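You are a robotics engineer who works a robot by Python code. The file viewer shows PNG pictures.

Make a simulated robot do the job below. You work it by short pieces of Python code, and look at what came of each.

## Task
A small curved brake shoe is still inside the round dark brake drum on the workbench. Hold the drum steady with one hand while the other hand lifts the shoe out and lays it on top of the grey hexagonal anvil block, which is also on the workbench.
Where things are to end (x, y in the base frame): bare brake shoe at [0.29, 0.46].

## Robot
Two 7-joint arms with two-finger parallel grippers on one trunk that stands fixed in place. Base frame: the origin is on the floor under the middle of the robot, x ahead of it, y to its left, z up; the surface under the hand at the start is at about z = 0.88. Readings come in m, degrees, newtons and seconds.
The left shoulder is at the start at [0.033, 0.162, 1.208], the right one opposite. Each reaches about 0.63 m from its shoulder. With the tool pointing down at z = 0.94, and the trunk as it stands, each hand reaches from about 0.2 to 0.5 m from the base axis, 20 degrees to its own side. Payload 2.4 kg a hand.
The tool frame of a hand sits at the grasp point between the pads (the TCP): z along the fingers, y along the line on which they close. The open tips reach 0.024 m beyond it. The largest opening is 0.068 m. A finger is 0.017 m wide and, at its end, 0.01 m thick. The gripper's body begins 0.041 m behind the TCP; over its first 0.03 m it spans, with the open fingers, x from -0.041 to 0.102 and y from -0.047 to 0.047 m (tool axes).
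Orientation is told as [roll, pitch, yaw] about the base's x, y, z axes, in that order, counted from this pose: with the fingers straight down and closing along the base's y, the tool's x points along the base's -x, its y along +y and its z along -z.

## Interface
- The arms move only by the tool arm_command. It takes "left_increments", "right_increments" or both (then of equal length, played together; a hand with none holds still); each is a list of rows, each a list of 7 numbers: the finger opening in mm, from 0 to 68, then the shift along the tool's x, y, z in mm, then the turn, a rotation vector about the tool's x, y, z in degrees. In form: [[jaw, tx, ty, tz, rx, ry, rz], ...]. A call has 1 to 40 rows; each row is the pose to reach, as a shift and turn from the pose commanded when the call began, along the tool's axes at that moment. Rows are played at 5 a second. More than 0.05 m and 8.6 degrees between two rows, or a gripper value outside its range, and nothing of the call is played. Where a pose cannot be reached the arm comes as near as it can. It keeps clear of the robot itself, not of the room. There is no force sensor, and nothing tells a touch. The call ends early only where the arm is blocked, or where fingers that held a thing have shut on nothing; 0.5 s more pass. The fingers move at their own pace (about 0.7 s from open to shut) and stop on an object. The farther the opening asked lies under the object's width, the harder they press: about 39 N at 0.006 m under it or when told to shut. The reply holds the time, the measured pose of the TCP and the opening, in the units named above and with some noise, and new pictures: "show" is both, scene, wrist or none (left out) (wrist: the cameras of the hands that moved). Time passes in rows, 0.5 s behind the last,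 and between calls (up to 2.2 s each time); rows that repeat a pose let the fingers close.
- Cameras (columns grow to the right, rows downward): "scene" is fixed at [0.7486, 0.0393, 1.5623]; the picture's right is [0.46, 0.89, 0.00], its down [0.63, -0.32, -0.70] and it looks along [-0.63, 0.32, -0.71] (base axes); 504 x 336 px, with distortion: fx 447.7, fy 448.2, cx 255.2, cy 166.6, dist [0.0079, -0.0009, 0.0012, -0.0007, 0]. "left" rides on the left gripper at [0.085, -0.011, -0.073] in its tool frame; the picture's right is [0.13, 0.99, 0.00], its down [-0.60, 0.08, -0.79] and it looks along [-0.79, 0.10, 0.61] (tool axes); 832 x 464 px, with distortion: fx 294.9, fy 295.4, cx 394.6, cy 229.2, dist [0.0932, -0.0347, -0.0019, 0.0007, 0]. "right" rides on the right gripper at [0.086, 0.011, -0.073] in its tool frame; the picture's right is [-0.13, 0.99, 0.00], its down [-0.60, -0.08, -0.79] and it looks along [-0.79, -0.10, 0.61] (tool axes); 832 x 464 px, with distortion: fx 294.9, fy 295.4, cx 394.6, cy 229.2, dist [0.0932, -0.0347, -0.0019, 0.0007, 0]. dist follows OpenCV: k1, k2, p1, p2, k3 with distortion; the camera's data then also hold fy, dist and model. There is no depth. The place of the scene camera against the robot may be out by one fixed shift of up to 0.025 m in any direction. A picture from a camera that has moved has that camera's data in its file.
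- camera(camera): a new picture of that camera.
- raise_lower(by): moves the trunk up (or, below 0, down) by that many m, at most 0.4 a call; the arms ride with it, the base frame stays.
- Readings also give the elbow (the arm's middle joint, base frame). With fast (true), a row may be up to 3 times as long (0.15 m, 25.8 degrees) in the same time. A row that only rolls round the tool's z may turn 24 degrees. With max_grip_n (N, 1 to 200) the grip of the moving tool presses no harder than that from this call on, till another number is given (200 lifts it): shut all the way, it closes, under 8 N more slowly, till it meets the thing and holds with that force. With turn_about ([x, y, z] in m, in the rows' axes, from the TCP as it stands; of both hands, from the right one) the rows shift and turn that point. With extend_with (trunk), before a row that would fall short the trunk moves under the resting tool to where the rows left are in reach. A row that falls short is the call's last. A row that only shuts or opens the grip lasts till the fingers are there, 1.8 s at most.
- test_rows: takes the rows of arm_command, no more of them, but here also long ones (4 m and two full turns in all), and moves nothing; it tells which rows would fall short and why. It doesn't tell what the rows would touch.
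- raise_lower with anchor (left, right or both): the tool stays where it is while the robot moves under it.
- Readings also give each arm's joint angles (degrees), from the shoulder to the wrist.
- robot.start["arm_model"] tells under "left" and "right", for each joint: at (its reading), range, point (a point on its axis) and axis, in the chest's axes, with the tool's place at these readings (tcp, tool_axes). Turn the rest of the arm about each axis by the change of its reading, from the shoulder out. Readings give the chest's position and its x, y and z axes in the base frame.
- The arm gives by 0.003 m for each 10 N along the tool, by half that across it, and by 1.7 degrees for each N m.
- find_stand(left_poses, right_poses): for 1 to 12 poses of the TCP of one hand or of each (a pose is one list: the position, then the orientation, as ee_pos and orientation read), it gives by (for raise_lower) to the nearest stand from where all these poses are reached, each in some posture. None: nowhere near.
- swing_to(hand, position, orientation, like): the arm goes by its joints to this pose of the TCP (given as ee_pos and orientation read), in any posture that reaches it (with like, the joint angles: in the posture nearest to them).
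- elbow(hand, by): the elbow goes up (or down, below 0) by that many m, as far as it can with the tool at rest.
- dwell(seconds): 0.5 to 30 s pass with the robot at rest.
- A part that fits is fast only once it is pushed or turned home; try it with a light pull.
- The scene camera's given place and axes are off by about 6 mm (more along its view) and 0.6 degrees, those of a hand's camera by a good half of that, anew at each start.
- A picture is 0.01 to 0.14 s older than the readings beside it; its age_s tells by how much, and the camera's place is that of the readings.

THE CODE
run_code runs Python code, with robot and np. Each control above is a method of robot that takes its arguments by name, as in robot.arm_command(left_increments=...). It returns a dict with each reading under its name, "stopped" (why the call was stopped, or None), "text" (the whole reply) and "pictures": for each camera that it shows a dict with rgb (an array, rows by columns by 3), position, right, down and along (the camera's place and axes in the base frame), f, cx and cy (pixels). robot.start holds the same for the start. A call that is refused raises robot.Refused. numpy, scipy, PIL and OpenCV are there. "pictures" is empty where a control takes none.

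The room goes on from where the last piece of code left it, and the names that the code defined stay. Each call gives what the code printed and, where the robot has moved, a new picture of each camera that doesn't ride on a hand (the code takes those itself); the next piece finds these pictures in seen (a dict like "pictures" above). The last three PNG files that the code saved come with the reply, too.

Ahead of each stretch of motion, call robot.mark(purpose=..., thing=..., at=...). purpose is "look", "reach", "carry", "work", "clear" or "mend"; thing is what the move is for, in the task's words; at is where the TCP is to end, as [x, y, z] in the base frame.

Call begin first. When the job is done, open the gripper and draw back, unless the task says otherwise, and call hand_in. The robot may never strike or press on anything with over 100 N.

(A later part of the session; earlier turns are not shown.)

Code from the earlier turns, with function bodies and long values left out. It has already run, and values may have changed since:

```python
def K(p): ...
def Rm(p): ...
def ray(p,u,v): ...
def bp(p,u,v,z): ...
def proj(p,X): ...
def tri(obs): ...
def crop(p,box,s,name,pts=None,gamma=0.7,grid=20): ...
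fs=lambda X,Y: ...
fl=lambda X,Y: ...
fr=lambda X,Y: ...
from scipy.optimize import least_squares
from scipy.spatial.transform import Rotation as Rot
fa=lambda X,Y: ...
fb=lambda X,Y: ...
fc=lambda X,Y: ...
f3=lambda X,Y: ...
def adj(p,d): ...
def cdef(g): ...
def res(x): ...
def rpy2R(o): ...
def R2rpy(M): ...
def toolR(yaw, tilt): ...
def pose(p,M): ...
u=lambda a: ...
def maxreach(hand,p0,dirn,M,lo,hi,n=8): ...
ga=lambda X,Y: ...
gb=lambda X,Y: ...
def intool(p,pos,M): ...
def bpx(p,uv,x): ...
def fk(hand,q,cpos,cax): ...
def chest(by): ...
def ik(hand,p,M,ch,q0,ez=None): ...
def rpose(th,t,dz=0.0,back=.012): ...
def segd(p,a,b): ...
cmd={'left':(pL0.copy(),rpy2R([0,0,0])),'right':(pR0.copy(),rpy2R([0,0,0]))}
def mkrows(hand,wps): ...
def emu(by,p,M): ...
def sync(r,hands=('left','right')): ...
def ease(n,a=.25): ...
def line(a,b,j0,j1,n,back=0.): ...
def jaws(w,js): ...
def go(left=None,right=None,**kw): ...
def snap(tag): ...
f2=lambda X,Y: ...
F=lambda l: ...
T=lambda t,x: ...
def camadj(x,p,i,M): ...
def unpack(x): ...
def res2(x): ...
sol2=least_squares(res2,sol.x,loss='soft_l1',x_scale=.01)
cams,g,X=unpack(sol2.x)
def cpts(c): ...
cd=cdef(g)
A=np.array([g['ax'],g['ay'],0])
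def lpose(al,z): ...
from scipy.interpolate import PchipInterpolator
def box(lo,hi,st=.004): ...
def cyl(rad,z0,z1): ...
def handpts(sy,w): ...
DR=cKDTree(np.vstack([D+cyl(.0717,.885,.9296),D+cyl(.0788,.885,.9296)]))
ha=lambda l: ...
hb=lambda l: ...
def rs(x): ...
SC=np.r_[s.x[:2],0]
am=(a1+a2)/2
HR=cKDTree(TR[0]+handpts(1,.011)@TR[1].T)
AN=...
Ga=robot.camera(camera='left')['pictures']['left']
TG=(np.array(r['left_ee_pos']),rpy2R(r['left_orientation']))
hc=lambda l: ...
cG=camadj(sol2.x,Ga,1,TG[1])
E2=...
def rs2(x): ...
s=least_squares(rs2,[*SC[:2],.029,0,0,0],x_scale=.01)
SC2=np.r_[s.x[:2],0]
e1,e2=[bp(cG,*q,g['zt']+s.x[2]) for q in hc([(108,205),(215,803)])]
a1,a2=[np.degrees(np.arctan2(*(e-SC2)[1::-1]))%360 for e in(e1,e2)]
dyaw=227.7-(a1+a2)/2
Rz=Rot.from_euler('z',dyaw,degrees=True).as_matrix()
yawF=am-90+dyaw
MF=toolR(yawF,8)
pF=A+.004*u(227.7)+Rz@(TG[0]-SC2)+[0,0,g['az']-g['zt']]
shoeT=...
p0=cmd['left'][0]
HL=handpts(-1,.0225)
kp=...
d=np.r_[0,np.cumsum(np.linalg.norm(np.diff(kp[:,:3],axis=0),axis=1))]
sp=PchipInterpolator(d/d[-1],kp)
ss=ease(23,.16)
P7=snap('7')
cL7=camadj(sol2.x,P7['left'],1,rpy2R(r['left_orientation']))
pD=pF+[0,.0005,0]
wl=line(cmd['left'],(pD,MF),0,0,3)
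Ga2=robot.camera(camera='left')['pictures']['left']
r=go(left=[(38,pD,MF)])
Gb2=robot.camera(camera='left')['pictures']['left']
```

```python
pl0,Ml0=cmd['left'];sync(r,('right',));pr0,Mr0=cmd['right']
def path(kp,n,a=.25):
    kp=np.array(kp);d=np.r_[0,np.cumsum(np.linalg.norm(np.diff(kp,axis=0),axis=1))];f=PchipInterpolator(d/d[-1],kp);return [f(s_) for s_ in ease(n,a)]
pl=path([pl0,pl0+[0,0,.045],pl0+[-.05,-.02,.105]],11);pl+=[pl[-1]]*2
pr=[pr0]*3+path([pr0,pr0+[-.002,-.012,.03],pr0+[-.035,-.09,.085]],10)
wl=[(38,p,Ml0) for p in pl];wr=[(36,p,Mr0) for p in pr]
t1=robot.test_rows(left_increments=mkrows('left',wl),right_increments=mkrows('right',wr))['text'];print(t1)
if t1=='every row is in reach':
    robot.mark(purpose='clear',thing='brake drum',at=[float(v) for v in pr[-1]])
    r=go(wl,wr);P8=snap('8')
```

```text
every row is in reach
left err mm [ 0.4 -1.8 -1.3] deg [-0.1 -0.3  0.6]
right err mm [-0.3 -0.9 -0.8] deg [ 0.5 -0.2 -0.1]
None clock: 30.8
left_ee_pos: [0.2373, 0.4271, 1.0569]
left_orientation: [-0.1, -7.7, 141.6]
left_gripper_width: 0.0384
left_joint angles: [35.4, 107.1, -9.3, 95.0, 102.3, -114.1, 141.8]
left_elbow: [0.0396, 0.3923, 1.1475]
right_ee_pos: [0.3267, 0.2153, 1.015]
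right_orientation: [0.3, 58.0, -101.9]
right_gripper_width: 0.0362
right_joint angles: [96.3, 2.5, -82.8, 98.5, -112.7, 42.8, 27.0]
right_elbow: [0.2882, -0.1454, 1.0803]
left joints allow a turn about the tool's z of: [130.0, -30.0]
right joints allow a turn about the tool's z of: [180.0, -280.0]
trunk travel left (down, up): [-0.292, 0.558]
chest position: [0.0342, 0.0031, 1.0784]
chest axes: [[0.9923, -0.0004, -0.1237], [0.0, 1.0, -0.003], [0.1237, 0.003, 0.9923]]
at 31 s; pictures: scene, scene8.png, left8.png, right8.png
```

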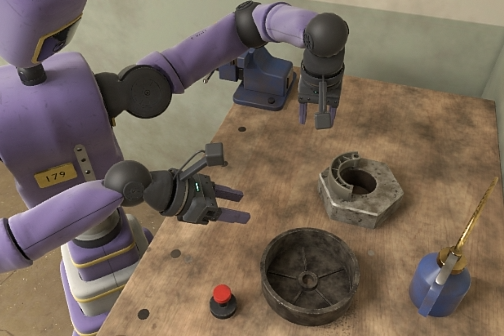

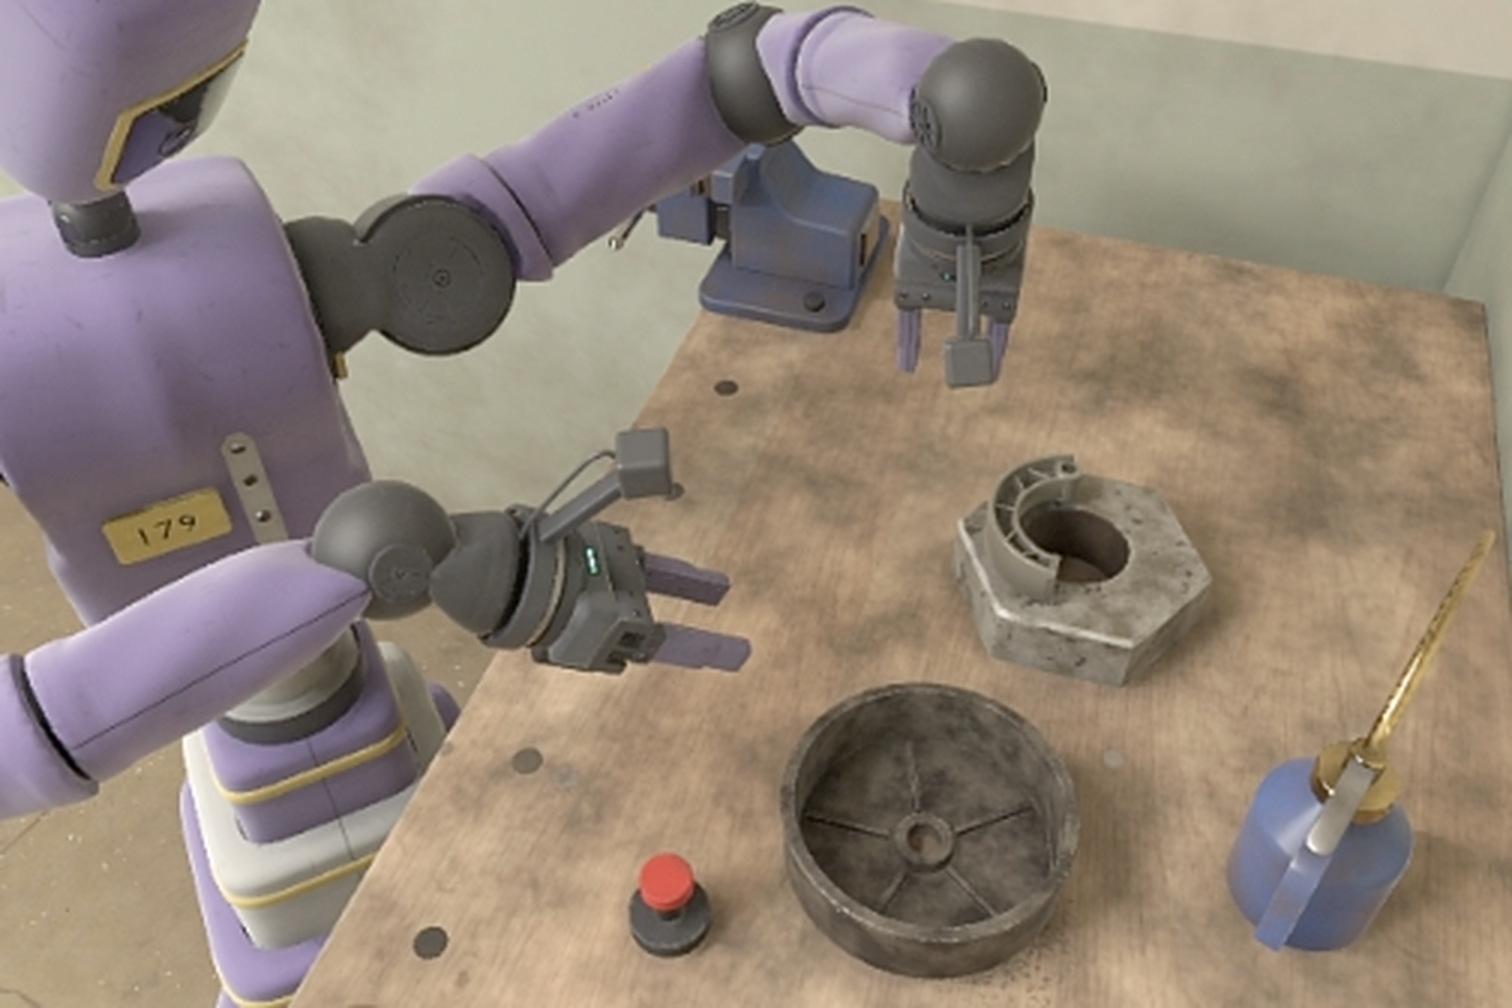

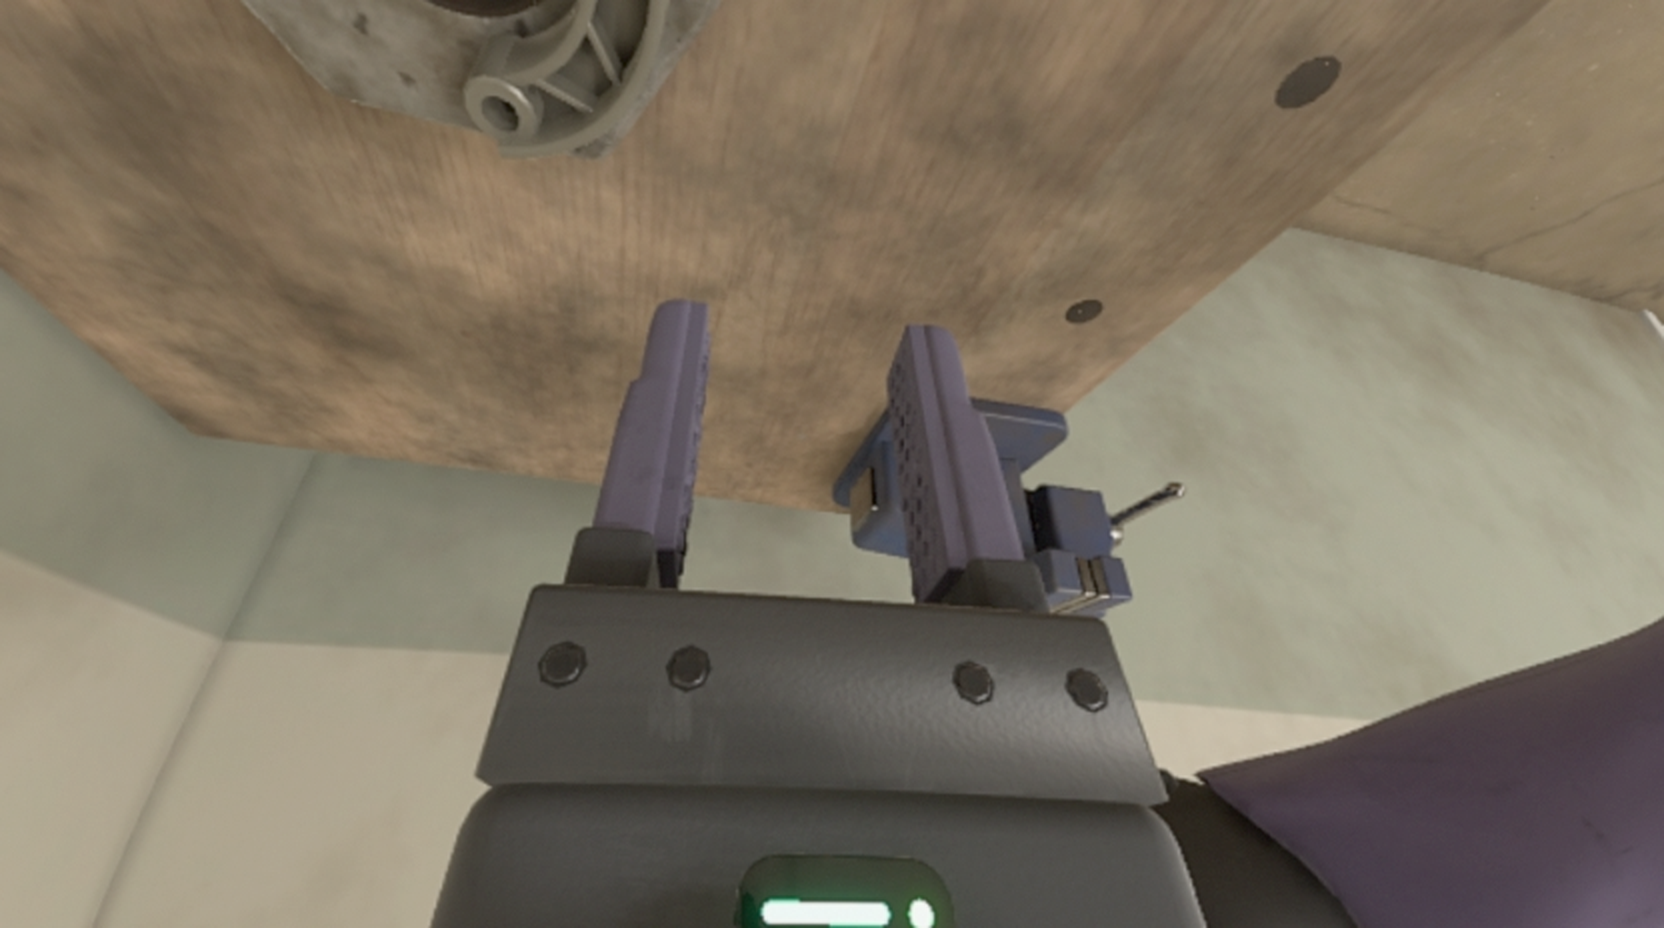

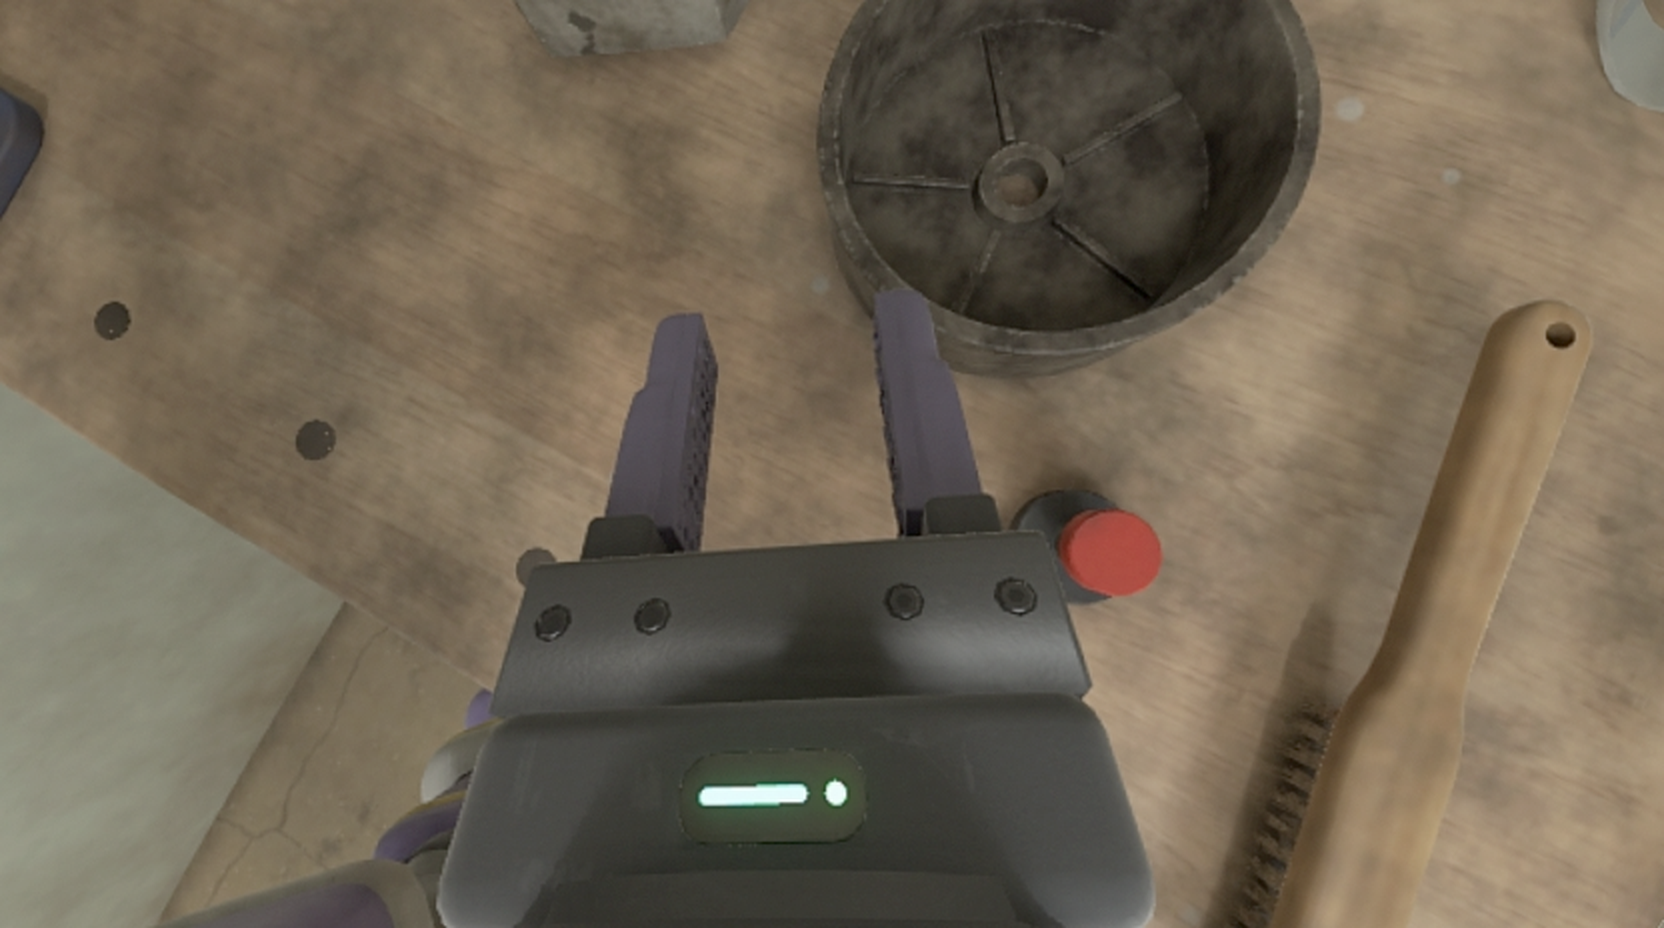

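```python
cS8=camadj(sol2.x,robot.camera(camera='scene')['pictures']['scene'],0,np.eye(3));cL8=camadj(sol2.x,P8['left'],1,rpy2R(r['left_orientation']))
W=np.array([0.2866,0.4463,0.9527])+shoeT@rpy2R([-0.4,-7.7,141.1]).T
print('shoe centroid',W.mean(0).round(4),'bbox centre',((W.min(0)+W.max(0))/2).round(4),'eye',bp(cL8,*f2(500,112),.951).round(4))
print('drum hub now',bp(cS8,*f3(925,838),.8915).round(4))
crop(cS8,(305,140,415,235),9,'a.png',[('red',proj(cS8,W[W[:,2]>.951]))],gamma=.8)
```

```text
shoe centroid [0.2898 0.4581 0.9392] bbox centre [0.301  0.4692 0.9393] eye [0.2721 0.5042 0.951 ]
drum hub now [0.4345 0.3019 0.8915]
at 31 s; pictures: a.png
```

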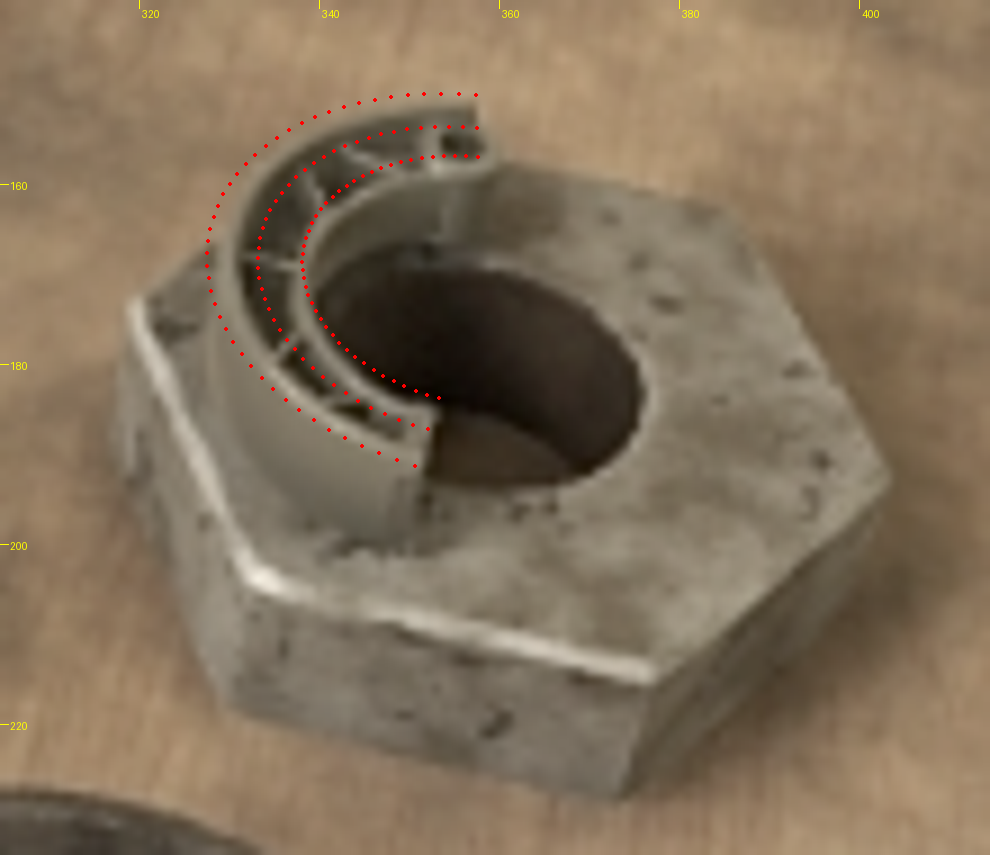

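Request:
hand_in()

```text
Handed in.
```

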